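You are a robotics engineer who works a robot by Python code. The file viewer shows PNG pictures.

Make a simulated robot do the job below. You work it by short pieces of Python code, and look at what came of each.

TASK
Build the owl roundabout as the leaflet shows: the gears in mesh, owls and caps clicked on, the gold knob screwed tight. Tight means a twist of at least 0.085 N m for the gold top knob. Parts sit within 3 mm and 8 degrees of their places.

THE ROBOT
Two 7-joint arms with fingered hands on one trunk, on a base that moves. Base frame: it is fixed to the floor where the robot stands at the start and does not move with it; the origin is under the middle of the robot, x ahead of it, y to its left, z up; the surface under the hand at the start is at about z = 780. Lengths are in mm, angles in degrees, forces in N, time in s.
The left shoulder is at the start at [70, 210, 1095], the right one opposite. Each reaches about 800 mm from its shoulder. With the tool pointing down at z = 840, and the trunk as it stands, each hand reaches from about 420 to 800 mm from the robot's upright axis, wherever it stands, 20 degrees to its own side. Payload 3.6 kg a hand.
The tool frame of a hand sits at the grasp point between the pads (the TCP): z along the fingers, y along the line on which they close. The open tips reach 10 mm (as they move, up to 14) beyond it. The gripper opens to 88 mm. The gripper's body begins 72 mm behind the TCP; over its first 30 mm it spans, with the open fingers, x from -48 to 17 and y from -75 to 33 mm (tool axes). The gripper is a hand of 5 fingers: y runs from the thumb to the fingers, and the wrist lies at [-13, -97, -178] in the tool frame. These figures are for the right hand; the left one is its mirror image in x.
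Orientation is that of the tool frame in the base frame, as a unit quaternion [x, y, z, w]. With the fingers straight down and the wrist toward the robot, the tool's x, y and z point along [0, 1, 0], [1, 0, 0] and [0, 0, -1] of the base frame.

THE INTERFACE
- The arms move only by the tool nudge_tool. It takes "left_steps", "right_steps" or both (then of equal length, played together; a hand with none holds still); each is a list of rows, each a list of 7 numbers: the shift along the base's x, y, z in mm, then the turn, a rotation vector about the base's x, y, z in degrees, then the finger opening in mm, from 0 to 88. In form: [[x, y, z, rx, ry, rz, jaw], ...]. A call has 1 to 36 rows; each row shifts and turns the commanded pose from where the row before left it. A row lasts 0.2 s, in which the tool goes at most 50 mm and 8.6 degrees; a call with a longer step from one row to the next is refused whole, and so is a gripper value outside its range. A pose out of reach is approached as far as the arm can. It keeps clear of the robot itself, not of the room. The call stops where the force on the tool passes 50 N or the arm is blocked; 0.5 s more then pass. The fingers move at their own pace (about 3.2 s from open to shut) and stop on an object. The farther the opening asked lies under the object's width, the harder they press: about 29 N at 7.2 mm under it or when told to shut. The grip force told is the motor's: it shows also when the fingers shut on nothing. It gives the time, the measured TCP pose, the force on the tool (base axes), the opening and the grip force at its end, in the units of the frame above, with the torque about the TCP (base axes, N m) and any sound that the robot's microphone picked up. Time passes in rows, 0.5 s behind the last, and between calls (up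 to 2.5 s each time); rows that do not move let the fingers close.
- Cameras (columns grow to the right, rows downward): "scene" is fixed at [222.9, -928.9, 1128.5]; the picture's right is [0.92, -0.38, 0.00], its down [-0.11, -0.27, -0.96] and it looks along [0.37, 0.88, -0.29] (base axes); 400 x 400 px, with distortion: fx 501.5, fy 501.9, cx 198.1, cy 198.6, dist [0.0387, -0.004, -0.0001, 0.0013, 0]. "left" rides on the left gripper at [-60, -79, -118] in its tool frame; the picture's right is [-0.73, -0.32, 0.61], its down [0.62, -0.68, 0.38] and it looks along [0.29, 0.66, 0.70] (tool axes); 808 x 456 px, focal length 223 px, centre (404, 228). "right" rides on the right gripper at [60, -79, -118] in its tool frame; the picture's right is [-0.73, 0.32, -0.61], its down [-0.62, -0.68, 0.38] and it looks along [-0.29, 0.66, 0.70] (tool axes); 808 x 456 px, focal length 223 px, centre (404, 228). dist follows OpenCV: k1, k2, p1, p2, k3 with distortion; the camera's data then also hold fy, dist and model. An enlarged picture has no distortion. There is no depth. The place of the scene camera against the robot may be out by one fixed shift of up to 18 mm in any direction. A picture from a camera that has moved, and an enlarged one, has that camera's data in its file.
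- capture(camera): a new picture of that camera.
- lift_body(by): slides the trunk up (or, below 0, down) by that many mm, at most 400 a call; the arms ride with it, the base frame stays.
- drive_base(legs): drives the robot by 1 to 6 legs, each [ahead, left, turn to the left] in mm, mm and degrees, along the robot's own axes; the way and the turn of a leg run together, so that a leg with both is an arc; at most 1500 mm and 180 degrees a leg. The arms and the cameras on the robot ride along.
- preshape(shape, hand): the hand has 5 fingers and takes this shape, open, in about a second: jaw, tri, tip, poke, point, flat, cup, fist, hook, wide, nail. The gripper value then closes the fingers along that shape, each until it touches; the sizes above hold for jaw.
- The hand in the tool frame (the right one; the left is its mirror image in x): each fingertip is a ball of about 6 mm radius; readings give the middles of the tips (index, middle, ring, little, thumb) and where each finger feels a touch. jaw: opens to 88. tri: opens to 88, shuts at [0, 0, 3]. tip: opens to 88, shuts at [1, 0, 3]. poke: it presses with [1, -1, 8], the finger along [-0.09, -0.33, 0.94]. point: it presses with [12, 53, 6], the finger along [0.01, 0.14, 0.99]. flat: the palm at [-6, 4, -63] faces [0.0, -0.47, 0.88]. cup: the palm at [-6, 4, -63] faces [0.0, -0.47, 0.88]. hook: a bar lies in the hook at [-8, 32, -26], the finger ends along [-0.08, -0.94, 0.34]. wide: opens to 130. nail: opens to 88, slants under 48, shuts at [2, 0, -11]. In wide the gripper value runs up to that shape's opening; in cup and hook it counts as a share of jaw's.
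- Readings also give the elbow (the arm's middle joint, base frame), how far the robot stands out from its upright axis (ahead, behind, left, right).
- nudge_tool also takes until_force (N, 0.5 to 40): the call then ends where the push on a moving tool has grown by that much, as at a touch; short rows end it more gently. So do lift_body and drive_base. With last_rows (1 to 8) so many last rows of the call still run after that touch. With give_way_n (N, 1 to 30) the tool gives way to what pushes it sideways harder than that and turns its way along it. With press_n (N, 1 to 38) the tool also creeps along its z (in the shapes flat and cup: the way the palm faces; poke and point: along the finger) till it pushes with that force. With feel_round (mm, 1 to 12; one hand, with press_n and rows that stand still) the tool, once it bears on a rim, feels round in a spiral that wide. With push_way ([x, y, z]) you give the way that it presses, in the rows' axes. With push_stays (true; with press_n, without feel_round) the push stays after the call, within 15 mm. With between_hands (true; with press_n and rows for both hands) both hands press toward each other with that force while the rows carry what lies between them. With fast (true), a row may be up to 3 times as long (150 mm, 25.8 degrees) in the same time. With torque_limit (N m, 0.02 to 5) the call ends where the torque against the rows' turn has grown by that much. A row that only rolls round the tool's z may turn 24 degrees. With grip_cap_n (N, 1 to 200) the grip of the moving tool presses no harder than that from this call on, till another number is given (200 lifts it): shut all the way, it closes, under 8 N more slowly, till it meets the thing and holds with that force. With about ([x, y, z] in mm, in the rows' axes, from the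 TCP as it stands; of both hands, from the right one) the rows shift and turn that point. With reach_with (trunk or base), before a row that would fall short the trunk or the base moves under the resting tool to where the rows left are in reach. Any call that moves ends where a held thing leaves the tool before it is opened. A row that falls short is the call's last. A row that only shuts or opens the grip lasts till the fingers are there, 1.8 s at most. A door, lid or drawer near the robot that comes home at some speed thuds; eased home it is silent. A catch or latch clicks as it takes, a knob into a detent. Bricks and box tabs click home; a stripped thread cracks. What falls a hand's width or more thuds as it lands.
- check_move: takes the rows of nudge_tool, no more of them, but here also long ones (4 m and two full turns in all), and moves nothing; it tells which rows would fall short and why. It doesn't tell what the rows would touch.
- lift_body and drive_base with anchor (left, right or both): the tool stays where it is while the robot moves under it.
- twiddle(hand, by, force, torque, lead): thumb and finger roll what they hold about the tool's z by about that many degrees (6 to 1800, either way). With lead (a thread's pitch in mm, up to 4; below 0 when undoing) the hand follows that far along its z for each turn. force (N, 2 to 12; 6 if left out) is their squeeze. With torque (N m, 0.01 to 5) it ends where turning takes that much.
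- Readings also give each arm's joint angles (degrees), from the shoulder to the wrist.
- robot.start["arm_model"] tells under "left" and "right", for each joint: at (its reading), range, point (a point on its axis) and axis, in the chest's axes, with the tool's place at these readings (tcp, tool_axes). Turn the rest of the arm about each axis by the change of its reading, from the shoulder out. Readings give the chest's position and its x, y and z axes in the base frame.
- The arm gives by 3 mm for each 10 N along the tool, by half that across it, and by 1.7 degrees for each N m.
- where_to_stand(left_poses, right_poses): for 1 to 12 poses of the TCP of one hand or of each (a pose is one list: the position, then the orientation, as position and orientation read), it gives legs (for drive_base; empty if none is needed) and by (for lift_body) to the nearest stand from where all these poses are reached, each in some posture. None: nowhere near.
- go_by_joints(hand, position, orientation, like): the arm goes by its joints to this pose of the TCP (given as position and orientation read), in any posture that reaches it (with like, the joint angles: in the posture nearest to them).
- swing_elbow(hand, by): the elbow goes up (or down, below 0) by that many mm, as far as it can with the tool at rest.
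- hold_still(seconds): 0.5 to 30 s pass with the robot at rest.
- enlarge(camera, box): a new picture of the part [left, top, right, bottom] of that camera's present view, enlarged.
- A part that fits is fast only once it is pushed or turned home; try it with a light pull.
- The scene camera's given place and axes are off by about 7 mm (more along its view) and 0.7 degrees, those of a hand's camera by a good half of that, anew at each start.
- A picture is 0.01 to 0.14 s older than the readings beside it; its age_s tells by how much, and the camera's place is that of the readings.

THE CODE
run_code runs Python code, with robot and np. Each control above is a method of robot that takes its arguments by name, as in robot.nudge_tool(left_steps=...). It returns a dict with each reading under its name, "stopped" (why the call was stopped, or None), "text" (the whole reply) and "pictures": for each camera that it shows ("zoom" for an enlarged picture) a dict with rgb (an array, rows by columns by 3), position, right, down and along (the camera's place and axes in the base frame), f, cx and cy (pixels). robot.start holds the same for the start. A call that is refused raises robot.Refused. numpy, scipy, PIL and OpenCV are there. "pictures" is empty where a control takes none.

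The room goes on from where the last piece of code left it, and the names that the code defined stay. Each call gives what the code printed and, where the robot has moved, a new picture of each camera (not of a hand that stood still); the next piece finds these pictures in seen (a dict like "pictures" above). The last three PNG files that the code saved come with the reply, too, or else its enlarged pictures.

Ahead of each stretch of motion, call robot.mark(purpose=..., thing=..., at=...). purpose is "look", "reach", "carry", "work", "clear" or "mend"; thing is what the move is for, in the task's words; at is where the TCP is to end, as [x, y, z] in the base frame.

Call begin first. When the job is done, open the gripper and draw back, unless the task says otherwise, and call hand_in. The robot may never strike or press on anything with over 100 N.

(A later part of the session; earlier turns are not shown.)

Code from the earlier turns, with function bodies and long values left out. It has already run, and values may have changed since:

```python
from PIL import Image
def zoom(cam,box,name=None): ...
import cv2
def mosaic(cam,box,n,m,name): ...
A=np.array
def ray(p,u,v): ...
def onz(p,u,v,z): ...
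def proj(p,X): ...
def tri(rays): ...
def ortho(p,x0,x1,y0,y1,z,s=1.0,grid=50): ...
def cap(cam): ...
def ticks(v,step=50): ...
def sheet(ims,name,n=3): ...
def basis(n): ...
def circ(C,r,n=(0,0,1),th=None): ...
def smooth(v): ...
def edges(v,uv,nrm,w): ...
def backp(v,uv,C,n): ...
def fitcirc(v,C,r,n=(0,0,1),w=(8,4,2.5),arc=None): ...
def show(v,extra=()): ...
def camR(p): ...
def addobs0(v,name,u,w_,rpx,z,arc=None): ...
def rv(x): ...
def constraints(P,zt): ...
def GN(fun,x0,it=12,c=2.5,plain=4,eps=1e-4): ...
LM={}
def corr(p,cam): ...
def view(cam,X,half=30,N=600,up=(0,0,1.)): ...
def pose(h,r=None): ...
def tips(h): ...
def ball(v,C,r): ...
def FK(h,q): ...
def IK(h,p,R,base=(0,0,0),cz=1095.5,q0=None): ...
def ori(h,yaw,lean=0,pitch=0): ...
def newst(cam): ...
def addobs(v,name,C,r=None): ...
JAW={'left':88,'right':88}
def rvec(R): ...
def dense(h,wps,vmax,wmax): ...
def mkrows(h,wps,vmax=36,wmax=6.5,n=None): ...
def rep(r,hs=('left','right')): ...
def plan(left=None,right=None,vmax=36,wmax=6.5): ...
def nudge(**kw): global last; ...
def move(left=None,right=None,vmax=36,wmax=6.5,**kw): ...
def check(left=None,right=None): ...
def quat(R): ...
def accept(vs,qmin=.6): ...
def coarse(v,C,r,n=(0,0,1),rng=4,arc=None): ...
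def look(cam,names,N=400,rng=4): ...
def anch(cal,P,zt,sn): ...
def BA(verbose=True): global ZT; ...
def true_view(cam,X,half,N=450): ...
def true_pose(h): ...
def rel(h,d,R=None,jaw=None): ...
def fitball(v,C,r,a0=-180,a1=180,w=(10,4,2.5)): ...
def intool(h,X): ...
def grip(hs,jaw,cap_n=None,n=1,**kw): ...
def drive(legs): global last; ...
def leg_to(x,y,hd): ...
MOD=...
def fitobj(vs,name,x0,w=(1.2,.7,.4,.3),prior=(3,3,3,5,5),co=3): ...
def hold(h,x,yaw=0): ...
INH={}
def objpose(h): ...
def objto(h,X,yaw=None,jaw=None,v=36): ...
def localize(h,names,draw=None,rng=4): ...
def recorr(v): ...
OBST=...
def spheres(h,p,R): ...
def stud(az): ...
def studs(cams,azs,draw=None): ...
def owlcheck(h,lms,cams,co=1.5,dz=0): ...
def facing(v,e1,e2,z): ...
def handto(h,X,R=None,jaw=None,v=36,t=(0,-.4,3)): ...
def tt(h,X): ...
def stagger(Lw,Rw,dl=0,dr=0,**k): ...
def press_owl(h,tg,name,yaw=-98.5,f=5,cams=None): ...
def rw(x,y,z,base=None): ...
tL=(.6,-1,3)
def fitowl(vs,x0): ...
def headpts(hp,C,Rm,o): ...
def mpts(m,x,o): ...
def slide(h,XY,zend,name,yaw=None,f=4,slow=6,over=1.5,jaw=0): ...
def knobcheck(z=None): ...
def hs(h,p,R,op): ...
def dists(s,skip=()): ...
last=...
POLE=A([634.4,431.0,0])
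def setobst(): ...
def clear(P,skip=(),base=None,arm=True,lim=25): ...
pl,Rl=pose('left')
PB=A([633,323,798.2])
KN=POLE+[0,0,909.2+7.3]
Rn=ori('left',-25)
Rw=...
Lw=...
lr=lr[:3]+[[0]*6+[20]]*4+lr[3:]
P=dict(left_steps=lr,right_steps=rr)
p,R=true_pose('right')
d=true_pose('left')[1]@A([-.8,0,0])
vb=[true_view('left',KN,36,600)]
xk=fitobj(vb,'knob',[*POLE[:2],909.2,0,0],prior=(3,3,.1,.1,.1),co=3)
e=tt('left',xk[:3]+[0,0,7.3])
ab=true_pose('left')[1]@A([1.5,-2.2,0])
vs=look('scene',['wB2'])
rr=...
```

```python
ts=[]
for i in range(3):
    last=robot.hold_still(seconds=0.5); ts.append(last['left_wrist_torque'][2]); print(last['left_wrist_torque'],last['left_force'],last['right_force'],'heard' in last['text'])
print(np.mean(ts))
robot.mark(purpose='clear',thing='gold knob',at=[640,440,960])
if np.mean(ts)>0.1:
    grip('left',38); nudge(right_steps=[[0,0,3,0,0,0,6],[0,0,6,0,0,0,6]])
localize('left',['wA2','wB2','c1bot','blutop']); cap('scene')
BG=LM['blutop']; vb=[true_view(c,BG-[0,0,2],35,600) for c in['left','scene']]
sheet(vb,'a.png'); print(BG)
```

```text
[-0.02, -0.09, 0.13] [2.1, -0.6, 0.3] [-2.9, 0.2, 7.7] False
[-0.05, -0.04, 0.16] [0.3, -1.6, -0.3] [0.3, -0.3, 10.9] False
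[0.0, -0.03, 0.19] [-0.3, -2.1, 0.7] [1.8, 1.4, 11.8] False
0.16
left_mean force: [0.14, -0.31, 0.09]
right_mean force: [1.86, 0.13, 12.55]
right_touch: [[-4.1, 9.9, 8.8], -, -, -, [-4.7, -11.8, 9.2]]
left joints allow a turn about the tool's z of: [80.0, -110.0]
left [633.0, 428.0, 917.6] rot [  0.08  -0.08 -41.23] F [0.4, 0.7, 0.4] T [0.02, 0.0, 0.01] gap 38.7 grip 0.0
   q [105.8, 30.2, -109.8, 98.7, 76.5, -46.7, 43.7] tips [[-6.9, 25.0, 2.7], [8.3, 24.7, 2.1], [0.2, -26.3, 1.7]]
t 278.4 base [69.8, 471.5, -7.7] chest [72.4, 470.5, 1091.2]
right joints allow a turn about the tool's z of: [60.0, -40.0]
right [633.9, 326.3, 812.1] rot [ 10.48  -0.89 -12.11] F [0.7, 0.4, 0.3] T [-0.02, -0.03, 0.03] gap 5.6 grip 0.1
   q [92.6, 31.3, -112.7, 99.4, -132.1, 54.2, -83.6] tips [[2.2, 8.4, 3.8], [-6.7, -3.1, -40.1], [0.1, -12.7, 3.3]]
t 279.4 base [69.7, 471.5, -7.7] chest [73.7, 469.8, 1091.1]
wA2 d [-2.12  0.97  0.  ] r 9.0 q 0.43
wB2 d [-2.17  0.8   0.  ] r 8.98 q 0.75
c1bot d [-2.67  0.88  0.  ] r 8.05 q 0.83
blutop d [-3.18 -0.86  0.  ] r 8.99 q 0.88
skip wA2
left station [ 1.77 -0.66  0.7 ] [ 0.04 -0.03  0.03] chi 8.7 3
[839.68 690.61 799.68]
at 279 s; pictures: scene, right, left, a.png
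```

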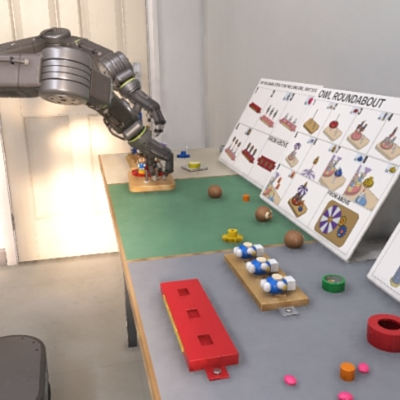

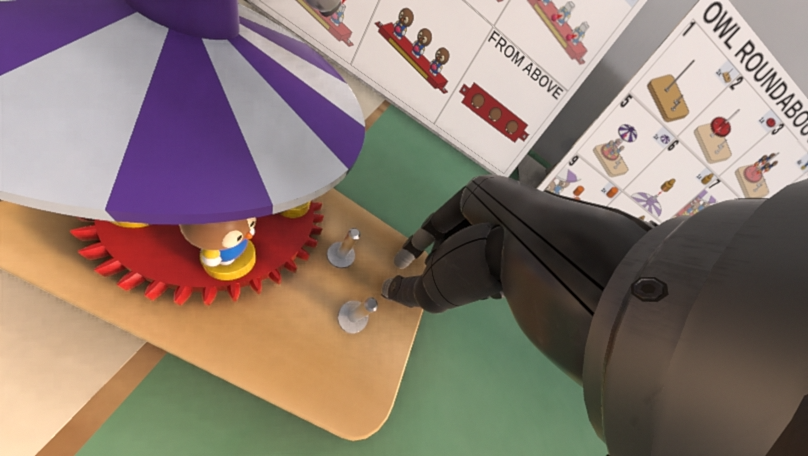

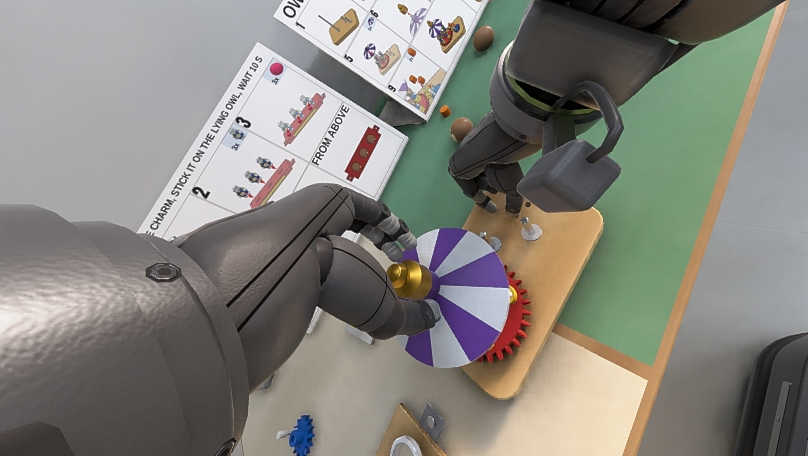

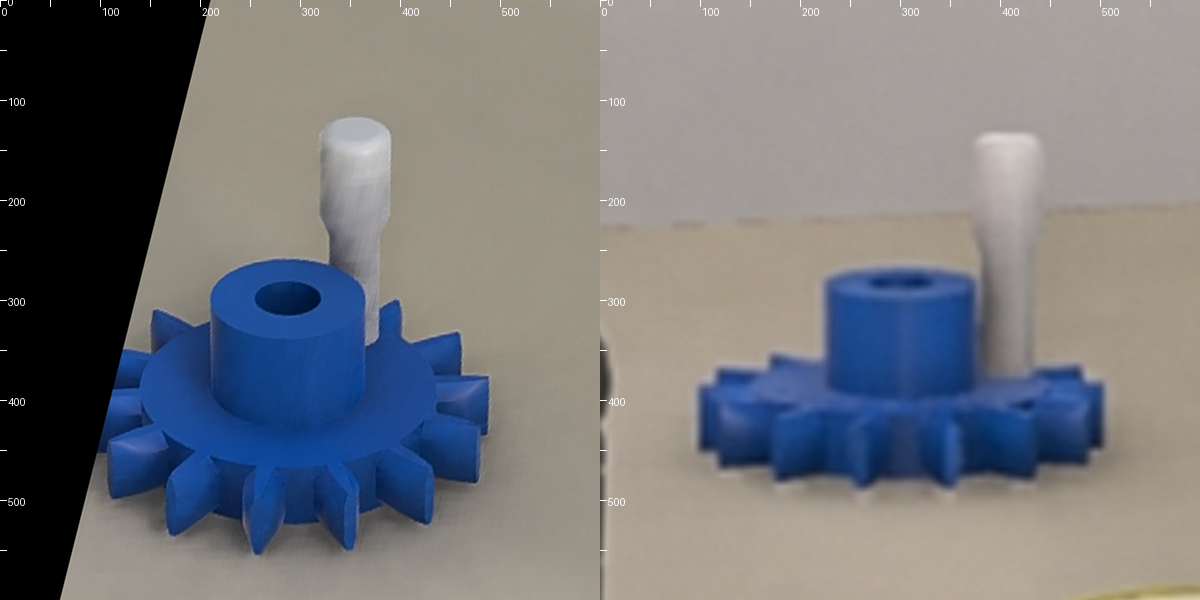

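```python
CR=tri([ray(vb[0],356,130),ray(vb[1],408,136)]); d=CR[0]-BG; print(CR,np.hypot(*d[:2]),np.degrees(np.arctan2(d[1],d[0])))
def armcheck(h,p,R,base,op=30,cz=1091,skip=(),q0=None):
    q,e=IK(h,p,R,base,cz,q0); pts=FK(h,q)[2]@rv([0,0,base[2]]).T+[base[0]+3,base[1],cz-3]
    s=np.vstack([hs(h,A(p),R,op)]+[np.r_[pts[5]+(pts[3]-pts[5])*t,52] for t in np.linspace(.15,1,7)]); d=dists(s,skip)
    return q,e,{n:round(v) for n,v in d.items() if v<35}
for base in[(140,480,0),(150,480,10),(170,450,20),(180,450,30)]:
    for yaw in(66,100):
        print(base,yaw,*armcheck('left',BG-[0,0,2.5],ori('left',yaw),base,skip=('blu',)))
for base in[(110,340,-8)]:
    for yaw,lean in[(15,0),(15,-10),(0,-10),(0,-15),(-15,-15),(25,0),(25,-8)]:
        print(base,yaw,lean,*armcheck('left',LM['wB2']+[0,0,17.5],ori('left',yaw,lean),base,skip=('B',)))
```

```text
(array([853.62, 691.86, 815.8 ]), [0.17, 0.17]) 13.992302472891025 5.149689652882333
(140, 480, 0) 66 [  86.    3. -124.   27.   80.  -74.   98.] 0.0 {}
(140, 480, 0) 100 [  85.   -5. -147.   14.  111.  -81.  119.] 32.9 {}
(150, 480, 10) 66 [ 78. -13. -87.  11.  44. -72.  89.] 15.1 {'prism': 27}
(150, 480, 10) 100 [  82.  -14. -123.   11.   84.  -81.  118.] 51.1 {'prism': 32}
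(170, 450, 20) 66 [ 78. -20. -93.  11.  49. -68.  88.] 25.2 {'prism': 25}
(170, 450, 20) 100 [ 79. -20. -95.  11.  54. -80. 116.] 60.8 {'prism': 32}
(180, 450, 30) 66 [ 77. -23. -90.  21.  41. -66.  91.] 46.3 {'prism': 20, 'tube': 27}
(180, 450, 30) 100 [ 78. -23. -90.  22.  46. -78. 118.] 81.5 {'prism': 29, 'tube': 35}
(110, 340, -8) 15 0 [ 112.   15. -132.  115.   61.  -69.  131.] 0.0 {'A': -4, 'gear': 19, 'owls': 0, 'canopy': 0, 'cone': 12, 'chub': 29}
(110, 340, -8) 15 -10 [ 115.    6. -136.  109.   72.  -70.  124.] 0.0 {'A': -3, 'gear': 19, 'owls': 7, 'canopy': 6, 'cone': 21}
(110, 340, -8) 0 -10 [ 112.   14. -132.  114.   59.  -69.  114.] 0.0 {'A': 3, 'gear': 23, 'owls': 10, 'canopy': 8, 'cone': 24}
(110, 340, -8) 0 -15 [ 114.    9. -134.  112.   64.  -70.  113.] 0.0 {'A': 3, 'gear': 23, 'owls': 14, 'canopy': 9, 'cone': 27}
(110, 340, -8) -15 -15 [ 109.   18. -130.  117.   52.  -69.  100.] 0.0 {'A': 11, 'gear': 28, 'owls': 19, 'canopy': 13, 'cone': 32}
(110, 340, -8) 25 0 [ 114.   10. -135.  112.   69.  -70.  139.] 0.0 {'A': -2, 'gear': 16, 'owls': 0, 'canopy': 1, 'cone': 14, 'chub': 32}
(110, 340, -8) 25 -8 [ 115.    4. -137.  106.   78.  -71.  131.] 0.0 {'A': -2, 'gear': 16, 'owls': 5, 'canopy': 5, 'cone': 20}
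at 279 s; pictures: none, as the robot has not moved
```

```python
for lean in(-12,):
  for base in[(150,470,-8),(170,470,-8),(190,470,-8),(170,430,-8),(170,430,0),(190,450,0),(160,400,-8),(180,400,-8)]:
    print(base,lean,*armcheck('left',BG-[0,0,2.5],ori('left',61,lean),base,skip=('blu',)))
for base in[(110,340,-8),(130,350,-8),(160,400,-8)]:
    for yaw,lean in[(-15,-12),(-25,-12),(-35,-12)]:
        print(base,yaw,lean,*armcheck('left',LM['wB2']+[0,0,17.5],ori('left',yaw,lean),base,skip=('B',)))
    print('  yel',*armcheck('right',LM['yeltop']-[0,0,2.5],ori('right',-30,12),base),'A',*armcheck('right',LM['wA2']+[0,0,17.5],ori('right',-10,12),base,skip=('A',)),'c1',*armcheck('right',LM['c1bot']+[0,0,11],ori('right',-10,10),base))
```

```text
(150, 470, -8) -12 [  92.   15. -134.   40.   88.  -77.   94.] 0.0 {}
(170, 470, -8) -12 [  96.   18. -137.   53.   88.  -77.  101.] 0.0 {}
(190, 470, -8) -12 [ 100.   21. -139.   62.   87.  -77.  107.] 0.0 {}
(170, 430, -8) -12 [  97.   24. -135.   55.   84.  -76.   99.] 0.0 {}
(170, 430, 0) -12 [  90.    9. -132.   36.   86.  -76.   90.] 0.0 {}
(190, 450, 0) -12 [  95.   10. -135.   48.   88.  -76.   98.] 0.0 {}
(160, 400, -8) -12 [  94.   26. -132.   50.   82.  -75.   94.] 0.0 {}
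(180, 400, -8) -12 [  98.   30. -134.   60.   81.  -75.  100.] 0.0 {}
(110, 340, -8) -15 -12 [ 108.   21. -128.  117.   50.  -68.  100.] 0.0 {'A': 11, 'gear': 28, 'owls': 17, 'canopy': 11, 'cone': 30}
(110, 340, -8) -25 -12 [ 102.   28. -123.  119.   44.  -66.   87.] 0.0 {'A': 14, 'gear': 32, 'owls': 20, 'canopy': 10, 'cone': 29}
(110, 340, -8) -35 -12 [  96.   34. -116.  120.   41.  -63.   73.] 0.0 {'A': 17, 'gear': 32, 'owls': 21, 'canopy': 9, 'cone': 29}
  yel [  91.   65. -114.   94. -125.   40. -104.] 0.0 {} A [  95.    6. -113.   95. -130.   62.  -67.] 0.0 {'B': 8, 'gear': 9, 'owls': 15, 'canopy': 11, 'cone': 30} c1 [  80.   24.  -96.   60. -116.   44. -126.] 0.0 {'h1': 34}
(130, 350, -8) -15 -12 [ 110.   17. -130.  120.   51.  -68.  105.] 0.0 {'A': 11, 'gear': 28, 'owls': 17, 'canopy': 11, 'cone': 30}
(130, 350, -8) -25 -12 [ 105.   24. -125.  122.   45.  -67.   93.] 0.0 {'A': 14, 'gear': 32, 'owls': 20, 'canopy': 10, 'cone': 29}
(130, 350, -8) -35 -12 [  99.   31. -119.  123.   41.  -65.   79.] 0.0 {'A': 17, 'gear': 32, 'owls': 21, 'canopy': 9, 'cone': 29}
  yel [  92.   69. -114.   97. -126.   39. -105.] 0.0 {} A [  99.    7. -118.  101. -130.   61.  -61.] 0.0 {'B': 8, 'gear': 9, 'owls': 15, 'canopy': 11, 'cone': 30} c1 [  82.   29. -101.   68. -117.   43. -120.] 0.0 {'h1': 34}
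(160, 400, -8) -15 -12 [ 113.    4. -130.  117.   58.  -67.  113.] 0.0 {'A': 11, 'gear': 28, 'owls': 17, 'canopy': 11, 'cone': 30}
(160, 400, -8) -25 -12 [ 110.   10. -128.  120.   50.  -67.  104.] 0.0 {'A': 14, 'gear': 32, 'owls': 20, 'canopy': 10, 'cone': 29}
(160, 400, -8) -35 -12 [ 104.   17. -123.  122.   44.  -65.   91.] 0.0 {'A': 17, 'gear': 32, 'owls': 21, 'canopy': 9, 'cone': 29}
  yel [  75.   77.  -94.   95. -121.   39. -120.] 0.0 {} A [ 101.   16. -120.  114. -135.   63.  -57.] 0.0 {'B': 8, 'gear': 9, 'owls': 15, 'canopy': 11, 'cone': 30} c1 [  86.   38. -107.   77. -116.   39. -119.] 0.0 {'h1': 34}
at 279 s; pictures: none, as the robot has not moved
```

```python
pl,Rl=pose('left'); pr,Rr=pose('right'); Ry=ori('right',-30,12); Rbl=ori('left',61,-12); dv=A([160-69.8,400-471.5,0])
Lw=[(pl+[2,6,42],Rl,38,18),([700,590,970],ori('left',20,-6))]
Rw=[(pr+[0,-12,40],Rr,30,20),(LM['yeltop']+[0,0,70]-dv,Ry)]
P=plan(left=Lw,right=Rw); clear(P); t=robot.check_move(**P)['text']; print(t)
if 'every row' in t:
    robot.mark(purpose='reach',thing='blue gear (left hand) and yellow gear (right hand)',at=[840,690,799])
    nudge(**P); drive([leg_to(160,400,-8)])
    localize('left',['blutop','glue']); localize('right',['yeltop','c1bot'])
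    Lw=[handto('left',BG+[0,0,52],Rbl,t=(0,0,3))]
    P=plan(left=Lw); clear(P); print(robot.check_move(**plan(left=Lw+[handto('left',BG-[0,0,4.5],Rbl,t=(0,0,3))]))['text'])
```

```text
{('left', 'pole'): (12, 0), ('left', 'cone'): (24, 0), ('left', 'chub'): (3, 0), ('right', 'B'): (12, 0)} hands 42 0 end 426 rows 14
every row is in reach
left fingertips at the last pose, as now bent (base frame): [[726.0, 593.0, 967.0], [721.0, 607.0, 968.0], [689.0, 604.0, 1019.0], [686.0, 613.0, 1026.0], [676.0, 582.0, 969.0]]
right fingertips at the last pose, as now bent (base frame): [[555.0, -34.0, 866.0], [536.0, -42.0, 907.0], [526.0, -54.0, 911.0], [519.0, -63.0, 914.0], [535.0, -24.0, 866.0]]
left joints allow a turn about the tool's z of: [110.0, -40.0]
right joints allow a turn about the tool's z of: [90.0, -20.0]
left [698.8, 590.2, 970.6] rot [ 6.03  1.14 19.8 ] F [0.1, 0.4, -0.4] T [-0.01, -0.01, 0.01] gap 38.7 grip 0.1
   q [121.0, 30.6, -124.9, 91.3, 77.9, -73.1, 85.6] tips [[-6.9, 25.0, 2.7], [8.3, 24.7, 2.1], [0.2, -26.3, 1.7]]
right [544.8, -29.7, 869.9] rot [ 11.5   -2.79 -29.81] F [0.3, 0.6, 0.5] T [-0.03, 0.0, 0.01] gap 26.8 grip 0.1
   q [105.1, 80.1, -116.1, 100.2, -112.6, 45.5, -122.8] tips [[-0.6, 20.3, 3.8], [-6.7, -3.1, -40.1], [0.1, -21.5, 2.7]]
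t 283.5 base [69.8, 471.5, -7.7] chest [73.2, 469.0, 1092.2]
left [789.1, 516.6, 970.9] rot [ 5.94  0.9  19.71] F [0.2, 0.2, -0.4] T [0.0, 0.0, -0.01] gap 38.7 grip 0.0
   q [121.0, 30.7, -124.9, 91.3, 77.8, -73.1, 85.6] tips [[-6.9, 25.0, 2.7], [8.3, 24.7, 2.1], [0.2, -26.3, 1.7]]
right [631.4, -102.9, 869.3] rot [ 11.5   -3.12 -30.06] F [-0.4, -0.4, -0.7] T [0.0, -0.02, 0.04] gap 26.8 grip 0.0
   q [105.0, 80.3, -116.0, 100.3, -112.8, 45.3, -122.7] tips [[-0.6, 20.3, 3.8], [-6.7, -3.1, -40.1], [0.1, -21.5, 2.7]]
t 285.4 base [157.1, 402.0, -8.0] chest [161.6, 397.5, 1092.5]
blutop d [-1.23 -0.05  0.  ] r 9.01 q 0.57
glue d [-1.07  0.79  0.  ] r 18.93 q 0.99
skip blutop
left station [ 0.83 -0.68  0.19] [-0.03 -0.04 -0.  ] chi 2.5 1
yeltop d [0.7  0.37 0.  ] r 9.07 q 0.82
c1bot d [0.59 1.06 0.  ] r 8.02 q 1.0
right station [-0.47 -0.48 -0.42] [ 0.   -0.   -0.07] chi 2.2 2
{} hands 433 0 end 589 rows 9
every row is in reach
left fingertips at the last pose, as now bent (base frame): [[856.0, 710.0, 793.0], [844.0, 717.0, 796.0], [827.0, 691.0, 848.0], [819.0, 695.0, 856.0], [826.0, 668.0, 796.0]]
at 285 s; pictures: scene, right, left, 859_zoom.png, 861_zoom.png, 862_zoom.png
```

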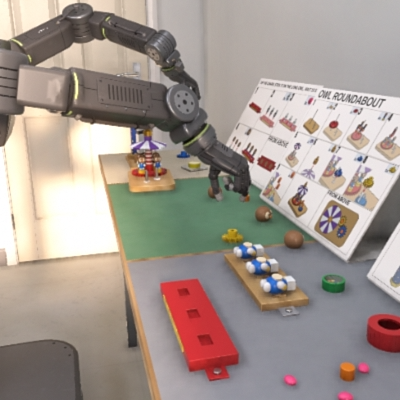

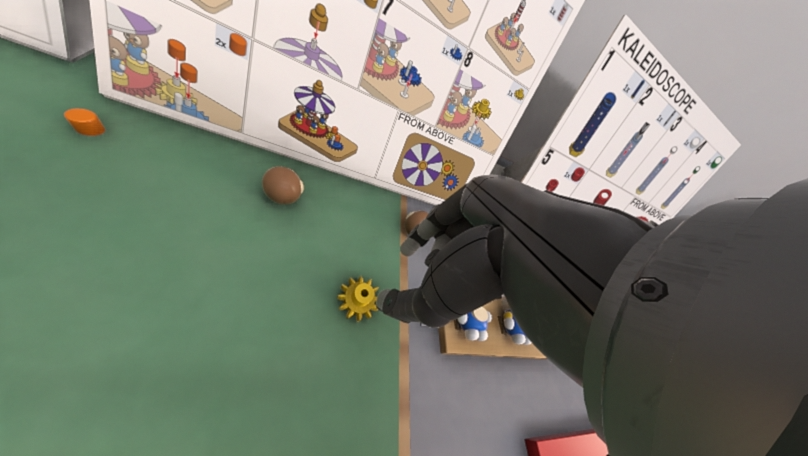

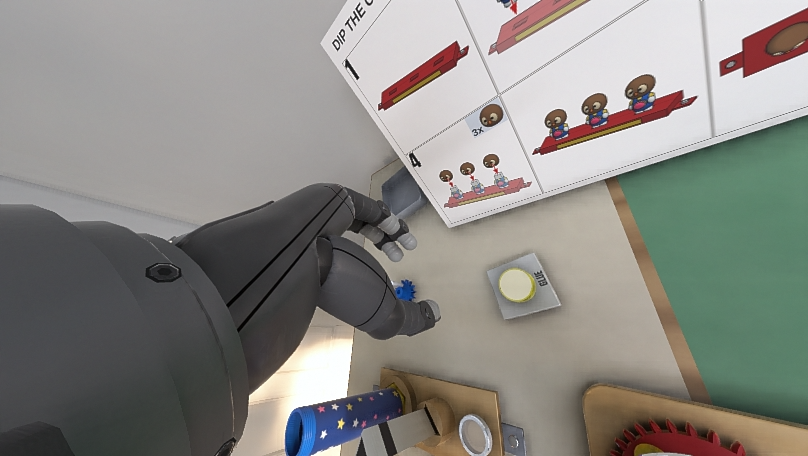

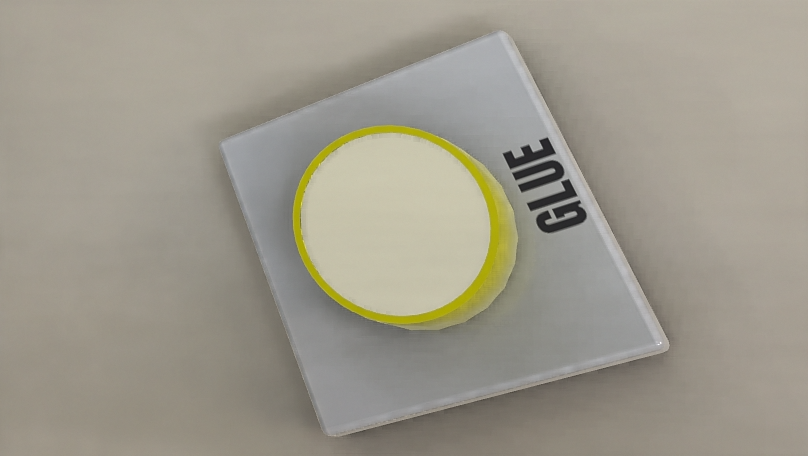

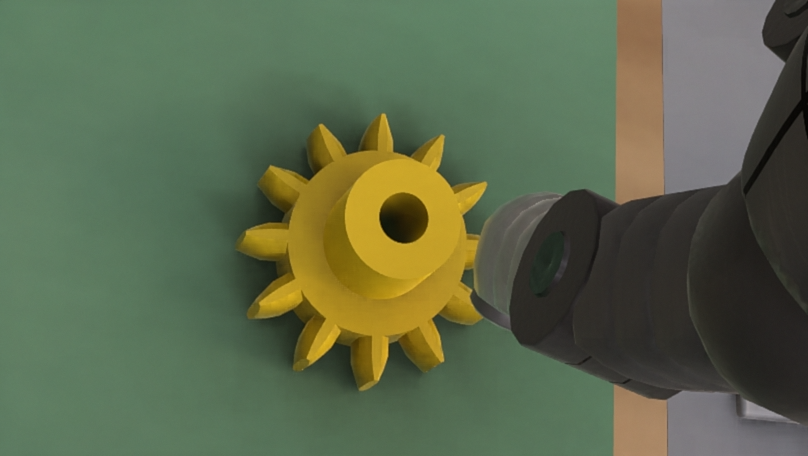

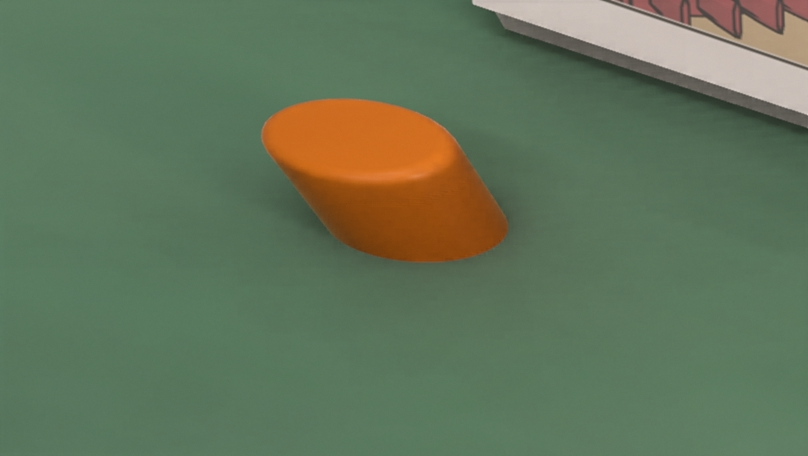

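```python
nudge(**P)
last=robot.preshape(shape='tip',hand='left'); JAW['left']=88
localize('left',['blutop','glue']); localize('right',['yeltop','c1bot'])
GB=BG-[0,0,3.6]; GY=LM['yeltop']-[0,0,3.6]; tKl=(.3,-.5,3); tK=(-.2,-.2,3)
move(left=[handto('left',GB,Rbl,t=tKl,jaw=31,v=7)],right=[handto('right',GY+[0,0,25],Ry,t=tK,v=10),handto('right',GY,Ry,t=tK,v=8)],until_force=6)
localize('left',['blutop','glue']); localize('right',['yeltop','c1bot']); cap('scene')
el=tt('left',GB); er=tt('right',GY); print(el,er)
ims=[]
for h,G in[('left',GB),('right',GY)]:
    p,R=true_pose(h); T=A(last[h+'_fingertips'])@R.T+p
    for c in(h,'scene'):
        v=true_view(c,G,36,600); ims.append(show(v,[ball(v,T[i],6) for i in(0,4)]))
sheet(ims,'a.png',2)
```

```text
left joints allow a turn about the tool's z of: [110.0, -10.0]
left [839.4, 690.2, 854.1] rot [10.89  6.64 60.77] F [0.3, -0.5, 1.0] T [-0.02, 0.01, -0.02] gap 38.7 grip 0.1
   q [100.5, 28.7, -130.0, 54.4, 81.2, -79.7, 92.3] tips [[-6.9, 25.0, 2.7], [8.3, 24.7, 2.1], [0.2, -26.3, 1.7]]
t 287.8 base [157.1, 402.0, -8.0] chest [160.3, 398.5, 1093.1]
blutop d [-0.43  0.58  0.  ] r 9.02 q 0.74
glue out
left station [ 0.31 -0.31 -0.34] [-0.01 -0.01 -0.  ] chi 0.4 1
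yeltop d [-0.34  0.86  0.  ] r 9.01 q 0.83
c1bot d [-0.51  0.5   0.  ] r 7.97 q 1.0
right station [ 0.21 -0.66  0.33] [-0.02 -0.01  0.  ] chi 1.0 2
left joints allow a turn about the tool's z of: [110.0, -10.0]
right joints allow a turn about the tool's z of: [110.0, -10.0]
left [840.3, 690.1, 798.8] rot [10.82  6.56 60.99] F [-0.1, -0.8, 0.0] T [0.01, 0.01, 0.02] gap 32.2 grip 0.0
   q [93.8, 26.0, -131.3, 48.9, 81.5, -74.9, 93.8] tips [[0.1, 20.8, 2.7], [7.5, -3.1, -38.9], [-0.2, -22.0, 1.7]]
right [634.4, -101.6, 799.9] rot [ 11.5   -2.96 -30.06] F [0.5, 0.2, 0.4] T [-0.05, 0.01, 0.03] gap 26.8 grip 0.0
   q [95.4, 76.4, -118.5, 96.3, -121.2, 35.0, -113.9] tips [[-0.6, 20.3, 3.8], [-6.7, -3.1, -40.1], [0.1, -21.5, 2.7]]
t 292.1 base [157.1, 402.0, -8.0] chest [160.4, 398.5, 1093.1]
blutop d [-0.06 -0.29  0.  ] r 9.04 q 0.78
glue out
left station [0.08 0.2  0.07] [ 0. -0. -0.] chi 0.3 1
yeltop d [0.47 0.65 0.  ] r 9.08 q 0.87
c1bot d [1.18 1.98 0.  ] r 8.04 q 0.97
right station [-0.13 -0.89 -0.62] [-0.03  0.02 -0.03] chi 3.2 2
[ 0.16 -0.07  2.9 ] [1.28 1.52 3.49]
at 292 s; pictures: scene, right, left, a.png
```

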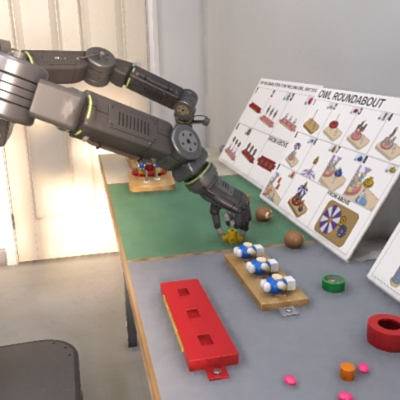

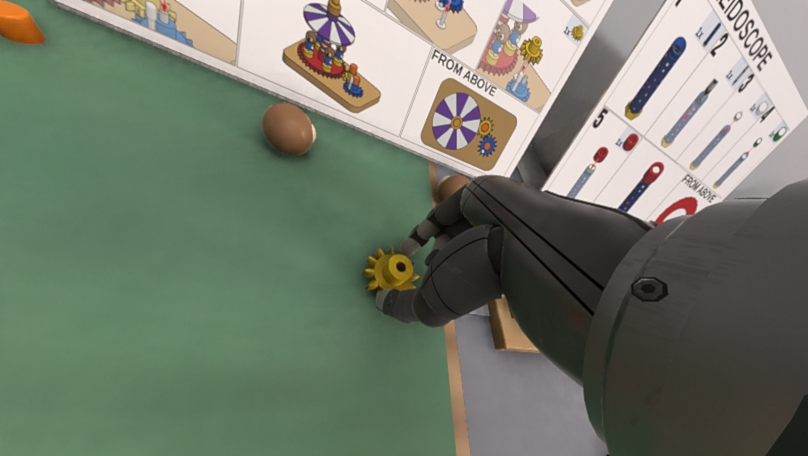

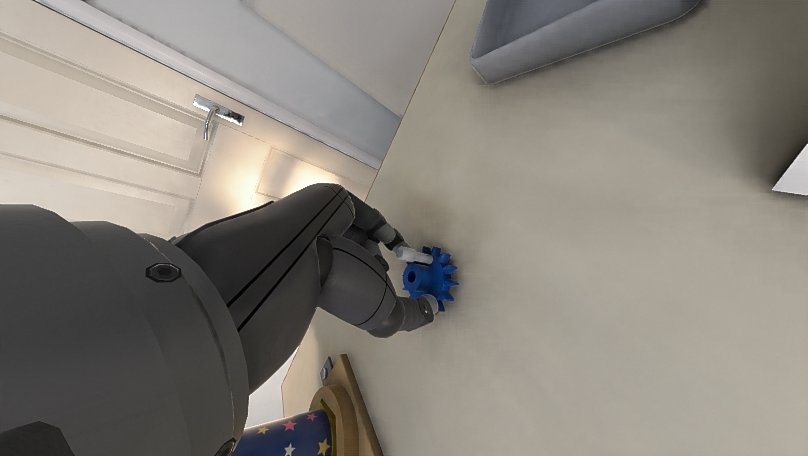

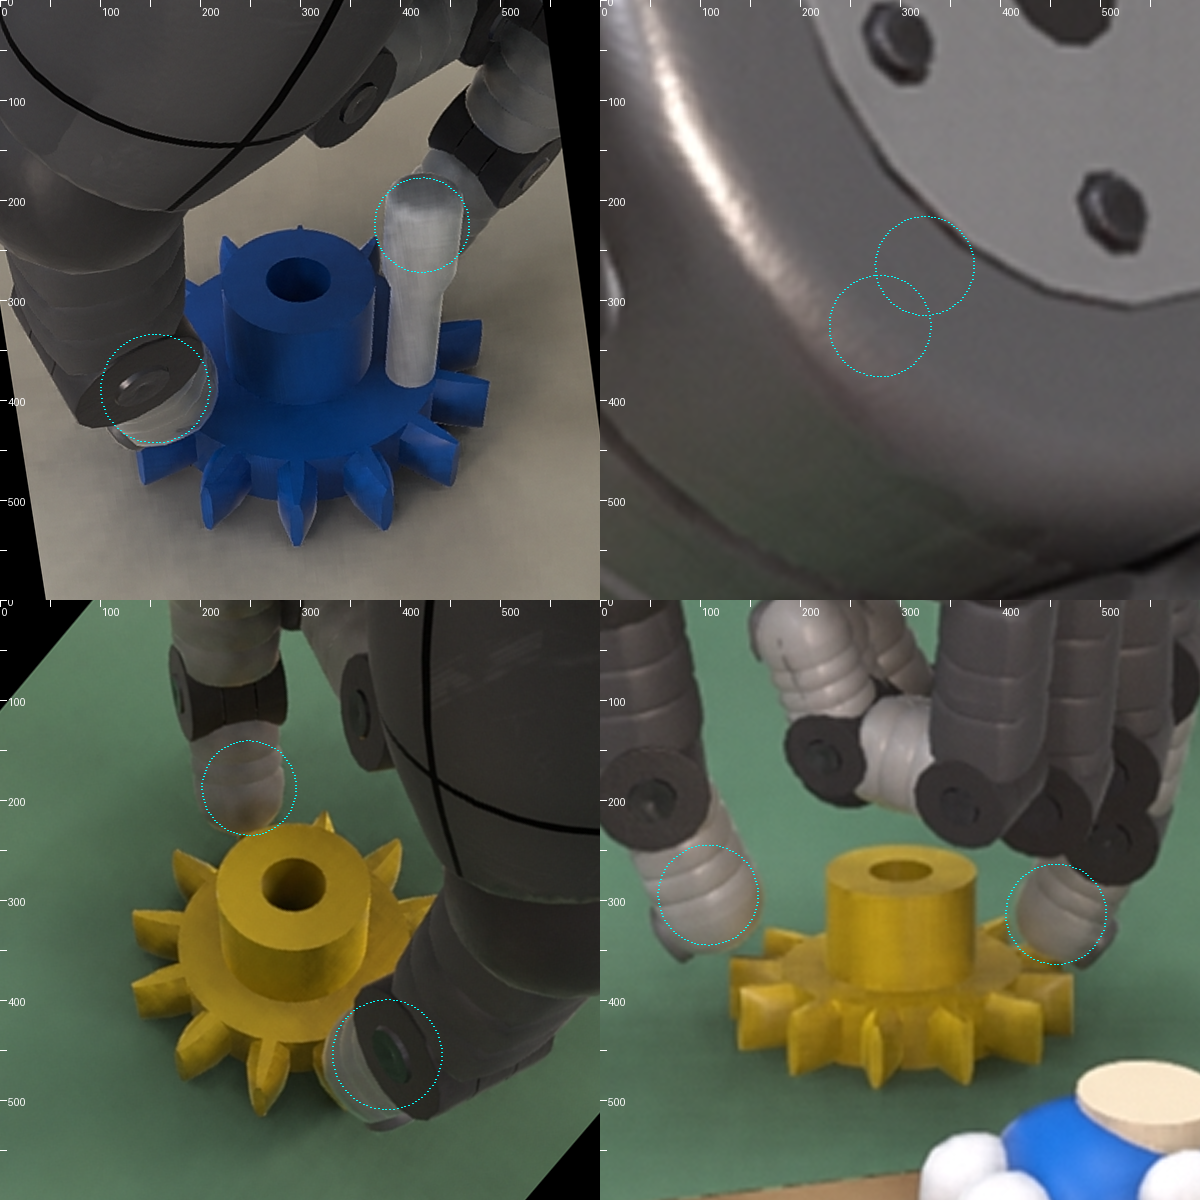

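```python
print(GB,GY,tt('left',GB),tt('right',GY))
print({k:v for k,v in LM.items()}); print(OBST); print(INH)
ims=[Image.fromarray(cap(c)['rgb']) for c in ('left','right')]
sheet(ims,'a.png',1)
vl=true_view('left',GB,45,600); vr=true_view('right',GY,45,600)
sheet([show(vl,[GB]),show(vr,[GY])],'b.png',2)
sheet([Image.fromarray(view('scene',A([680,300,800.]),420,800)['rgb'])],'c.png',1)
```

```text
[839.68 690.61 796.08] [ 636.48 -101.65  796.15] [ 0.16 -0.07  2.9 ] [1.28 1.52 3.49]
{'redtop': array([578.64,  52.74, 807.95]), 'reddisc': array([578.64,  52.73, 787.98]), 'yeltop': array([ 636.48, -101.65,  799.75]), 'slvtop': array([ 485.37, -495.33,  829.76]), 'cantop': array([792.83, 354.31, 809.76]), 'wA': array([623.27, 384.  , 799.68]), 'wB': array([590.05, 362.08, 799.68]), 'tA': array([623.3 , 384.02, 829.81]), 'tB': array([590.08, 362.07, 829.8 ]), 'knobrim': array([522.38, 230.2 , 792.74]), 's1': array([603.37,  32.46, 793.9 ]), 's2': array([558.5 ,  27.86, 793.91]), 's3': array([553.75,  72.75, 793.9 ]), 's4': array([598.8 ,  77.51, 793.89]), 'c1bot': array([785.85, 122.73, 779.97]), 'c2bot': array([ 562.59, -537.91,  779.85]), 'o1bot': array([720.  ,  91.78, 779.95]), 'o2bot': array([ 715.9 , -113.22,  779.94]), 'o3bot': array([ 513.9 , -433.84,  779.91]), 'wP': array([616.96, 450.6 , 799.68]), 'tP': array([616.97, 450.6 , 921.02]), 'o4bot': array([783.12, 618.35, 779.95]), 'blutop': array([839.68, 690.61, 799.68]), 'slvbot': array([ 485.35, -495.34,  779.8 ]), 'knobbot': array([522.33, 230.21, 779.98]), 'tipright4': array([ 461.15, -225.67, 1055.06]), 'tipright0': array([ 560.84, -218.83, 1054.66]), 'tipright1': array([ 561.57, -232.99, 1053.79]), 'tipleft4': array([ 457.31,  254.03, 1083.06]), 'tipleft0': array([ 557.26,  246.66, 1083.23]), 'tipleft1': array([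 558.03,  261.49, 1081.97]), 'glue': array([804.06, 502.25, 800.07]), 'wA2': array([635. , 364.2, 799.7]), 'wB2': array([600.1, 345.6, 799.7])}
{'prism': (672, 645, 912, 15), 'tube': (680, 722, 943, 22), 'pole': (np.float64(634.4), np.float64(431.0), 921, 4), 'A': (np.float64(635.0), np.float64(364.2), 830, 3.5), 'B': (np.float64(600.1), np.float64(345.6), 830, 3.5), 'ring': (660, 600, 808, 18), 'glue': (810, 503, 800, 22), 'h1': (735, 183, 812, 19), 'h2': (757, -25, 812, 19), 'h3': (732, -178, 812, 19), 'blu': (838, 690, 815, 24), 'gear': (np.float64(634.4), np.float64(431.0), 807.7, 50), 'owls': (np.float64(634.4), np.float64(431.0), 855, 43)}
{'left': (array([ 2.79, -0.52, 40.57]), array([[-0.88,  0.47,  0.  ],
       [ 0.47,  0.88,  0.02],
       [ 0.01,  0.02, -1.  ]])), 'right': (array([-1.05,  0.62, 10.24]), array([[ 0.09,  1.  , -0.01],
       [ 1.  , -0.09,  0.  ],
       [ 0.  , -0.01, -1.  ]]))}
at 292 s; pictures: a.png, b.png, c.png
```

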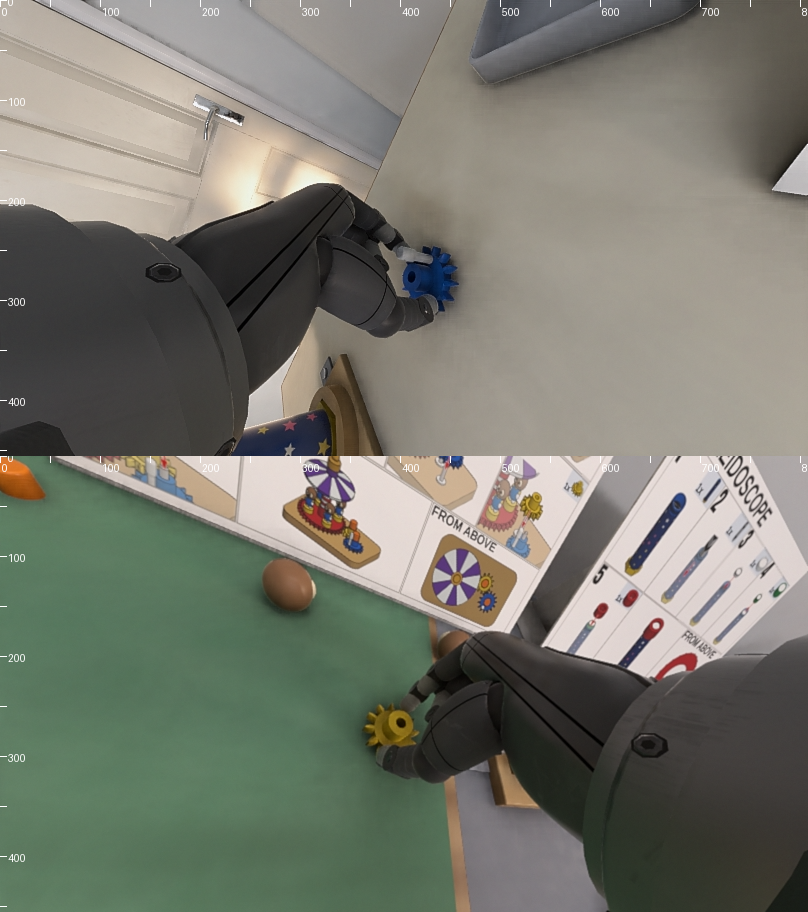

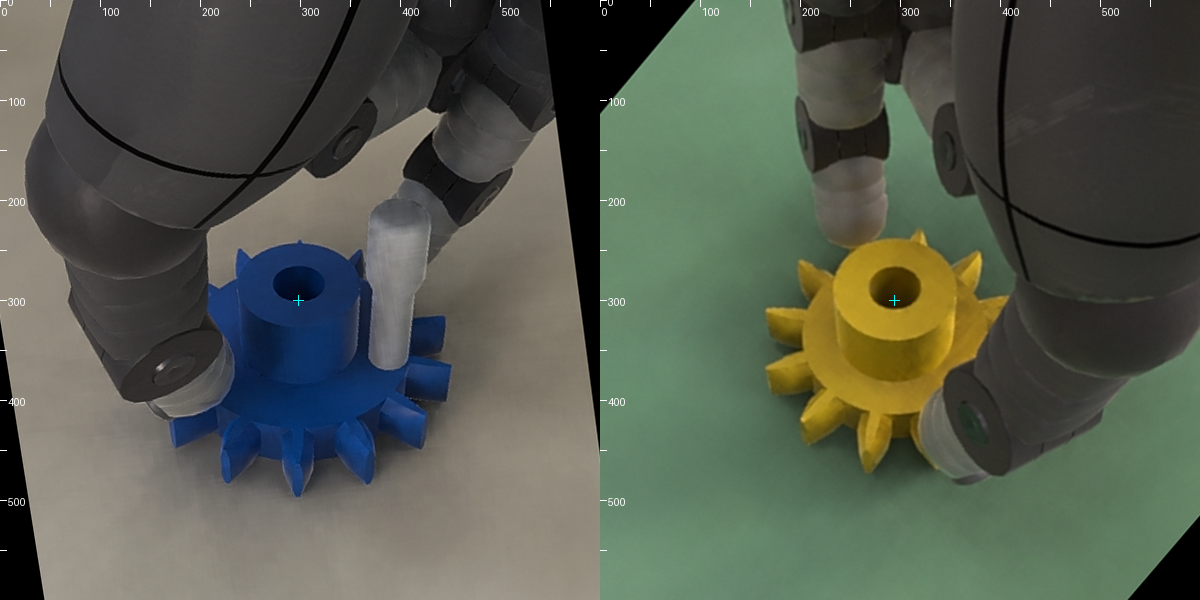

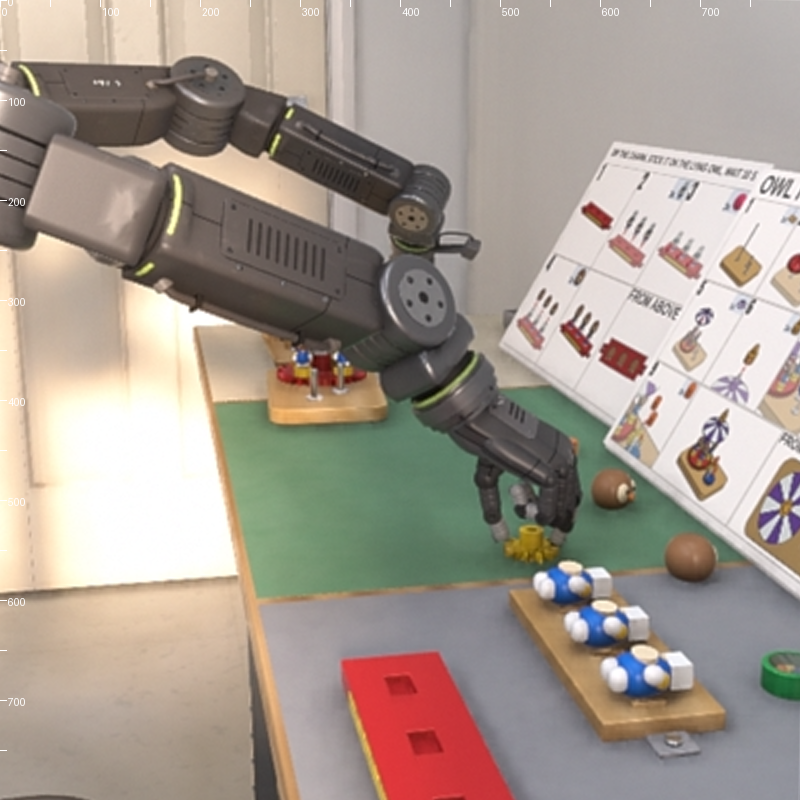

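```python
p,R=true_pose('right'); d=R@A([1.1,1.8,0]); d[2]=-0.2; print(d)
robot.mark(purpose='reach',thing='blue gear and yellow gear',at=(pose('right')[0]+d).round(1).tolist())
nudge(left_steps=[[0,0,0,0,0,0,31],[0,0,0,0,0,0,0]],right_steps=[[*map(float,d),0,0,0,30],[0,0,0,0,0,0,0]],grip_cap_n=10)
for h in ('left','right'): cap(h)
vl=view('left',GB,45,600); vr=view('right',GY,45,600)
sheet([show(vl,[GB]),show(vr,[GY])],'b.png',2)
```

```text
[ 2.1   0.03 -0.2 ]
left_touch: [[-1.1, 5.2, 3.8], -, -, -, [-0.5, -11.3, 2.4]]
right_touch: [[-1.3, 7.8, 3.1], -, -, -, [-2.2, -8.9, 2.1]]
left joints allow a turn about the tool's z of: [110.0, -10.0]
right joints allow a turn about the tool's z of: [110.0, -10.0]
left [840.2, 690.2, 798.6] rot [10.82  6.56 60.99] F [0.8, -0.3, -0.2] T [0.0, 0.02, 0.0] gap 13.8 grip 10.5
   q [93.8, 26.0, -131.3, 48.9, 81.5, -74.9, 93.8] tips [[-0.4, 9.3, 2.3], [6.5, -3.0, -46.2], [0.3, -14.3, 1.3]]
right [636.6, -101.2, 798.4] rot [ 11.5   -2.96 -30.06] F [-0.4, 0.3, 0.3] T [0.02, 0.0, 0.01] gap 11.1 grip 4.6
   q [95.2, 75.9, -118.4, 95.8, -121.0, 34.9, -113.9] tips [[0.4, 11.6, 5.0], [-7.1, -1.9, -48.4], [-0.2, -13.2, 2.1]]
t 294.2 base [157.1, 402.0, -8.0] chest [160.4, 398.5, 1093.1]
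at 294 s; pictures: scene, right, left, b.png
```

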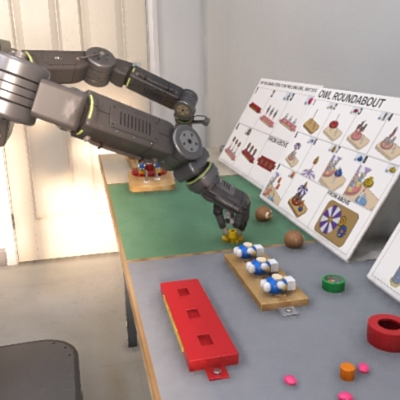

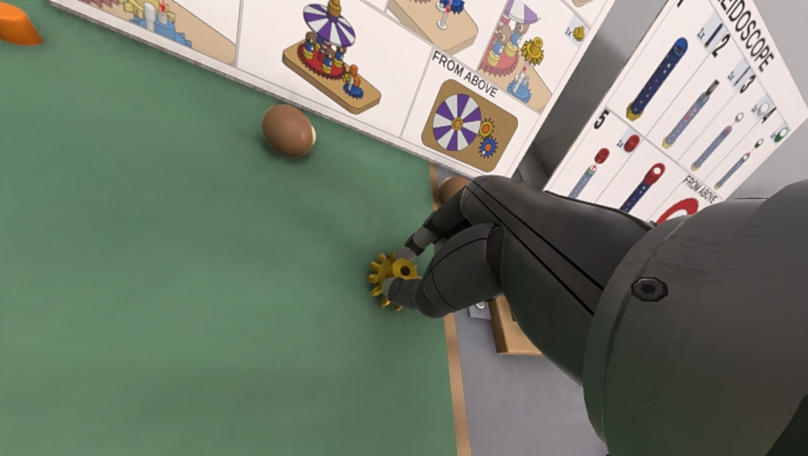

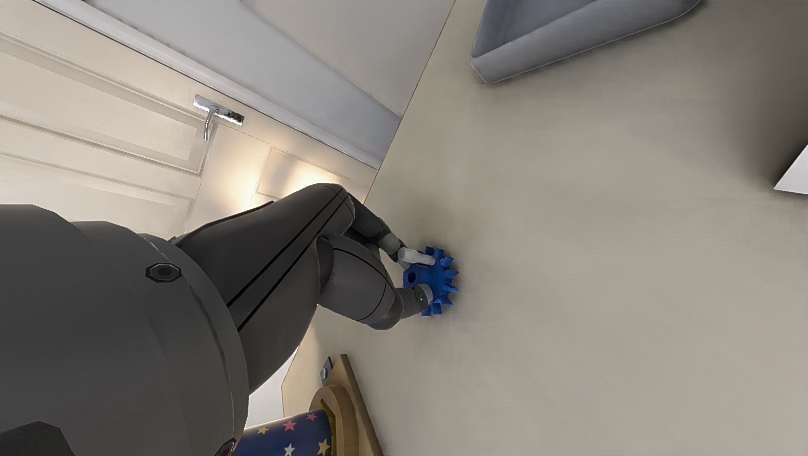

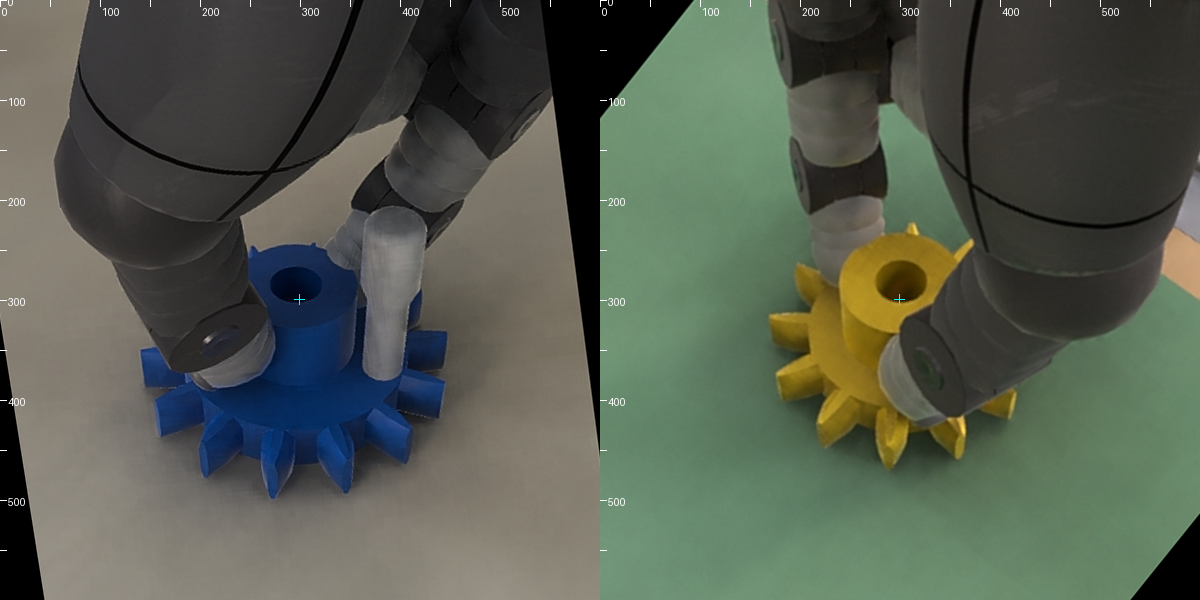

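```python
print(MOD['yel'],MOD['blu'],MOD['cap'],MOD['red'])
GEAR={'yel':(12,14.25,20.5),'blu':(14,17.25,23.5),'red':(32,44.25,50.5)}
TP=A([[-.5,1.6],[2.2,2.05],[3.75,1.9],[5.0,1.3],[6.25,.45]])
def teeth(name,x,yaw):
    n,r0,r1=GEAR[name]; Q=rv([x[3],x[4],0]); out=[]
    pr=np.vstack([np.c_[r0+TP[:,0],TP[:,1]],np.c_[r0+TP[::-1,0],-TP[::-1,1]]])
    for k in range(n):
        Z=rv([0,0,yaw+360/n*k])
        out.append([A(x[:3])+np.c_[pr,np.full(len(pr),z)]@(Q@Z).T for z in(0,8)])
    return A(out)
def cmask(v,name):
    h=cv2.cvtColor(cv2.GaussianBlur(v['rgb'],(0,0),1),cv2.COLOR_RGB2HSV).astype(int); H,S,V=h[...,0],h[...,1],h[...,2]
    if name=='yel': return (H>19)&(H<33)&(S>185)
    if name=='blu': return (H>100)&(H<120)&(S>150)
    return ((H<6)|(H>170))&(S>170)
def tsil(v,name,x,yaw):
    im=np.zeros(v['rgb'].shape[:2],np.uint8)
    for T in teeth(name,x,yaw):
        cv2.fillConvexPoly(im,cv2.convexHull((proj(v,T.reshape(-1,3))*16).round().astype(np.int32)),1,shift=4)
    return im>0
def phase(vs,name,x,draw=True):
    n,r0,r1=GEAR[name]; g=np.arange(0,360/n,360/n/48); sc=np.zeros(len(g))
    for v in vs:
        m=cmask(v,name)*2.-1; Q=rv([x[3],x[4],0]); a=np.radians(np.arange(0,360,10)); im=np.zeros(m.shape,np.uint8)
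        P=np.vstack([A(x[:3])+np.c_[r0*np.cos(a),r0*np.sin(a),0*a+z]@Q.T for z in(0,8)])
        cv2.fillConvexPoly(im,cv2.convexHull(proj(v,P).round().astype(np.int32)),1); m[im>0]=0
        sc+=A([m[tsil(v,name,x,y)].sum() for y in g])
    s=np.maximum(sc-sc.mean(),0)**2; y=np.angle((s*np.exp(1j*np.radians(g*n))).sum(),deg=True)/n%(360/n)
    print(name,'phase',round(y,2),'contrast',round(sc.max()-sc.min()))
    if draw:
        T=teeth(name,x,y)[:,1]; P=np.vstack([T[:,:-1]*(1-t)+T[:,1:]*t for t in(0,.33,.66)]).reshape(-1,3)
        for v in vs: v['ov']=v.get('ov',[])+[P]
    return y
vl=true_view('left',GB-[0,0,6],32,600); vr=true_view('right',GY-[0,0,6],32,600); cap('scene'); vs=view('scene',GY-[0,0,6],32,600)
xb=fitobj([vl],'blu',[*GB[:2],ZT,0,0],prior=(3,3,.5,4,4)); xy_=fitobj([vr],'yel',[*GY[:2],ZT,0,0],prior=(3,3,1,4,4))
pb=phase([vl],'blu',xb); py=phase([vr],'yel',xy_)
xs=fitobj([vs],'yel',xy_,prior=(1,1,1,4,4))
sheet([show(vl),show(vr),show(vs)],'b.png',3)
```

```text
{'c': [(20, 9, 't'), (20, 3.85, 't'), (8, 14.4, 'n')], 's': [(9, 19, 9)]} {'c': [(20, 9, 't'), (20, 3.85, 't'), (8, 17.4, 'n')], 's': [(9, 19, 9)]} {'c': [(0, 8, 'b')], 's': [(0.5, 12, 8)]} {'c': [(28, 11, 't'), (28, 4.35, 't'), (8, 44.25, 't'), (8, 11, 'b')], 's': [(9, 27, 11)]}
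blu [839.64 689.29 780.57  -0.37   0.12] q [0.73] sd [0.16 0.4  0.32 0.52 0.42]
yel [ 636.09 -102.58  780.24    0.76    0.37] q [0.71] sd [0.32 0.32 0.46 0.54 0.59]
blu phase 24.06 contrast 12556
yel phase 0.04 contrast 12700
yel [ 636.13 -103.62  780.06    0.6     0.07] q [0.79] sd [0.69 1.39 0.56 0.36 0.39]
at 294 s; pictures: b.png
```

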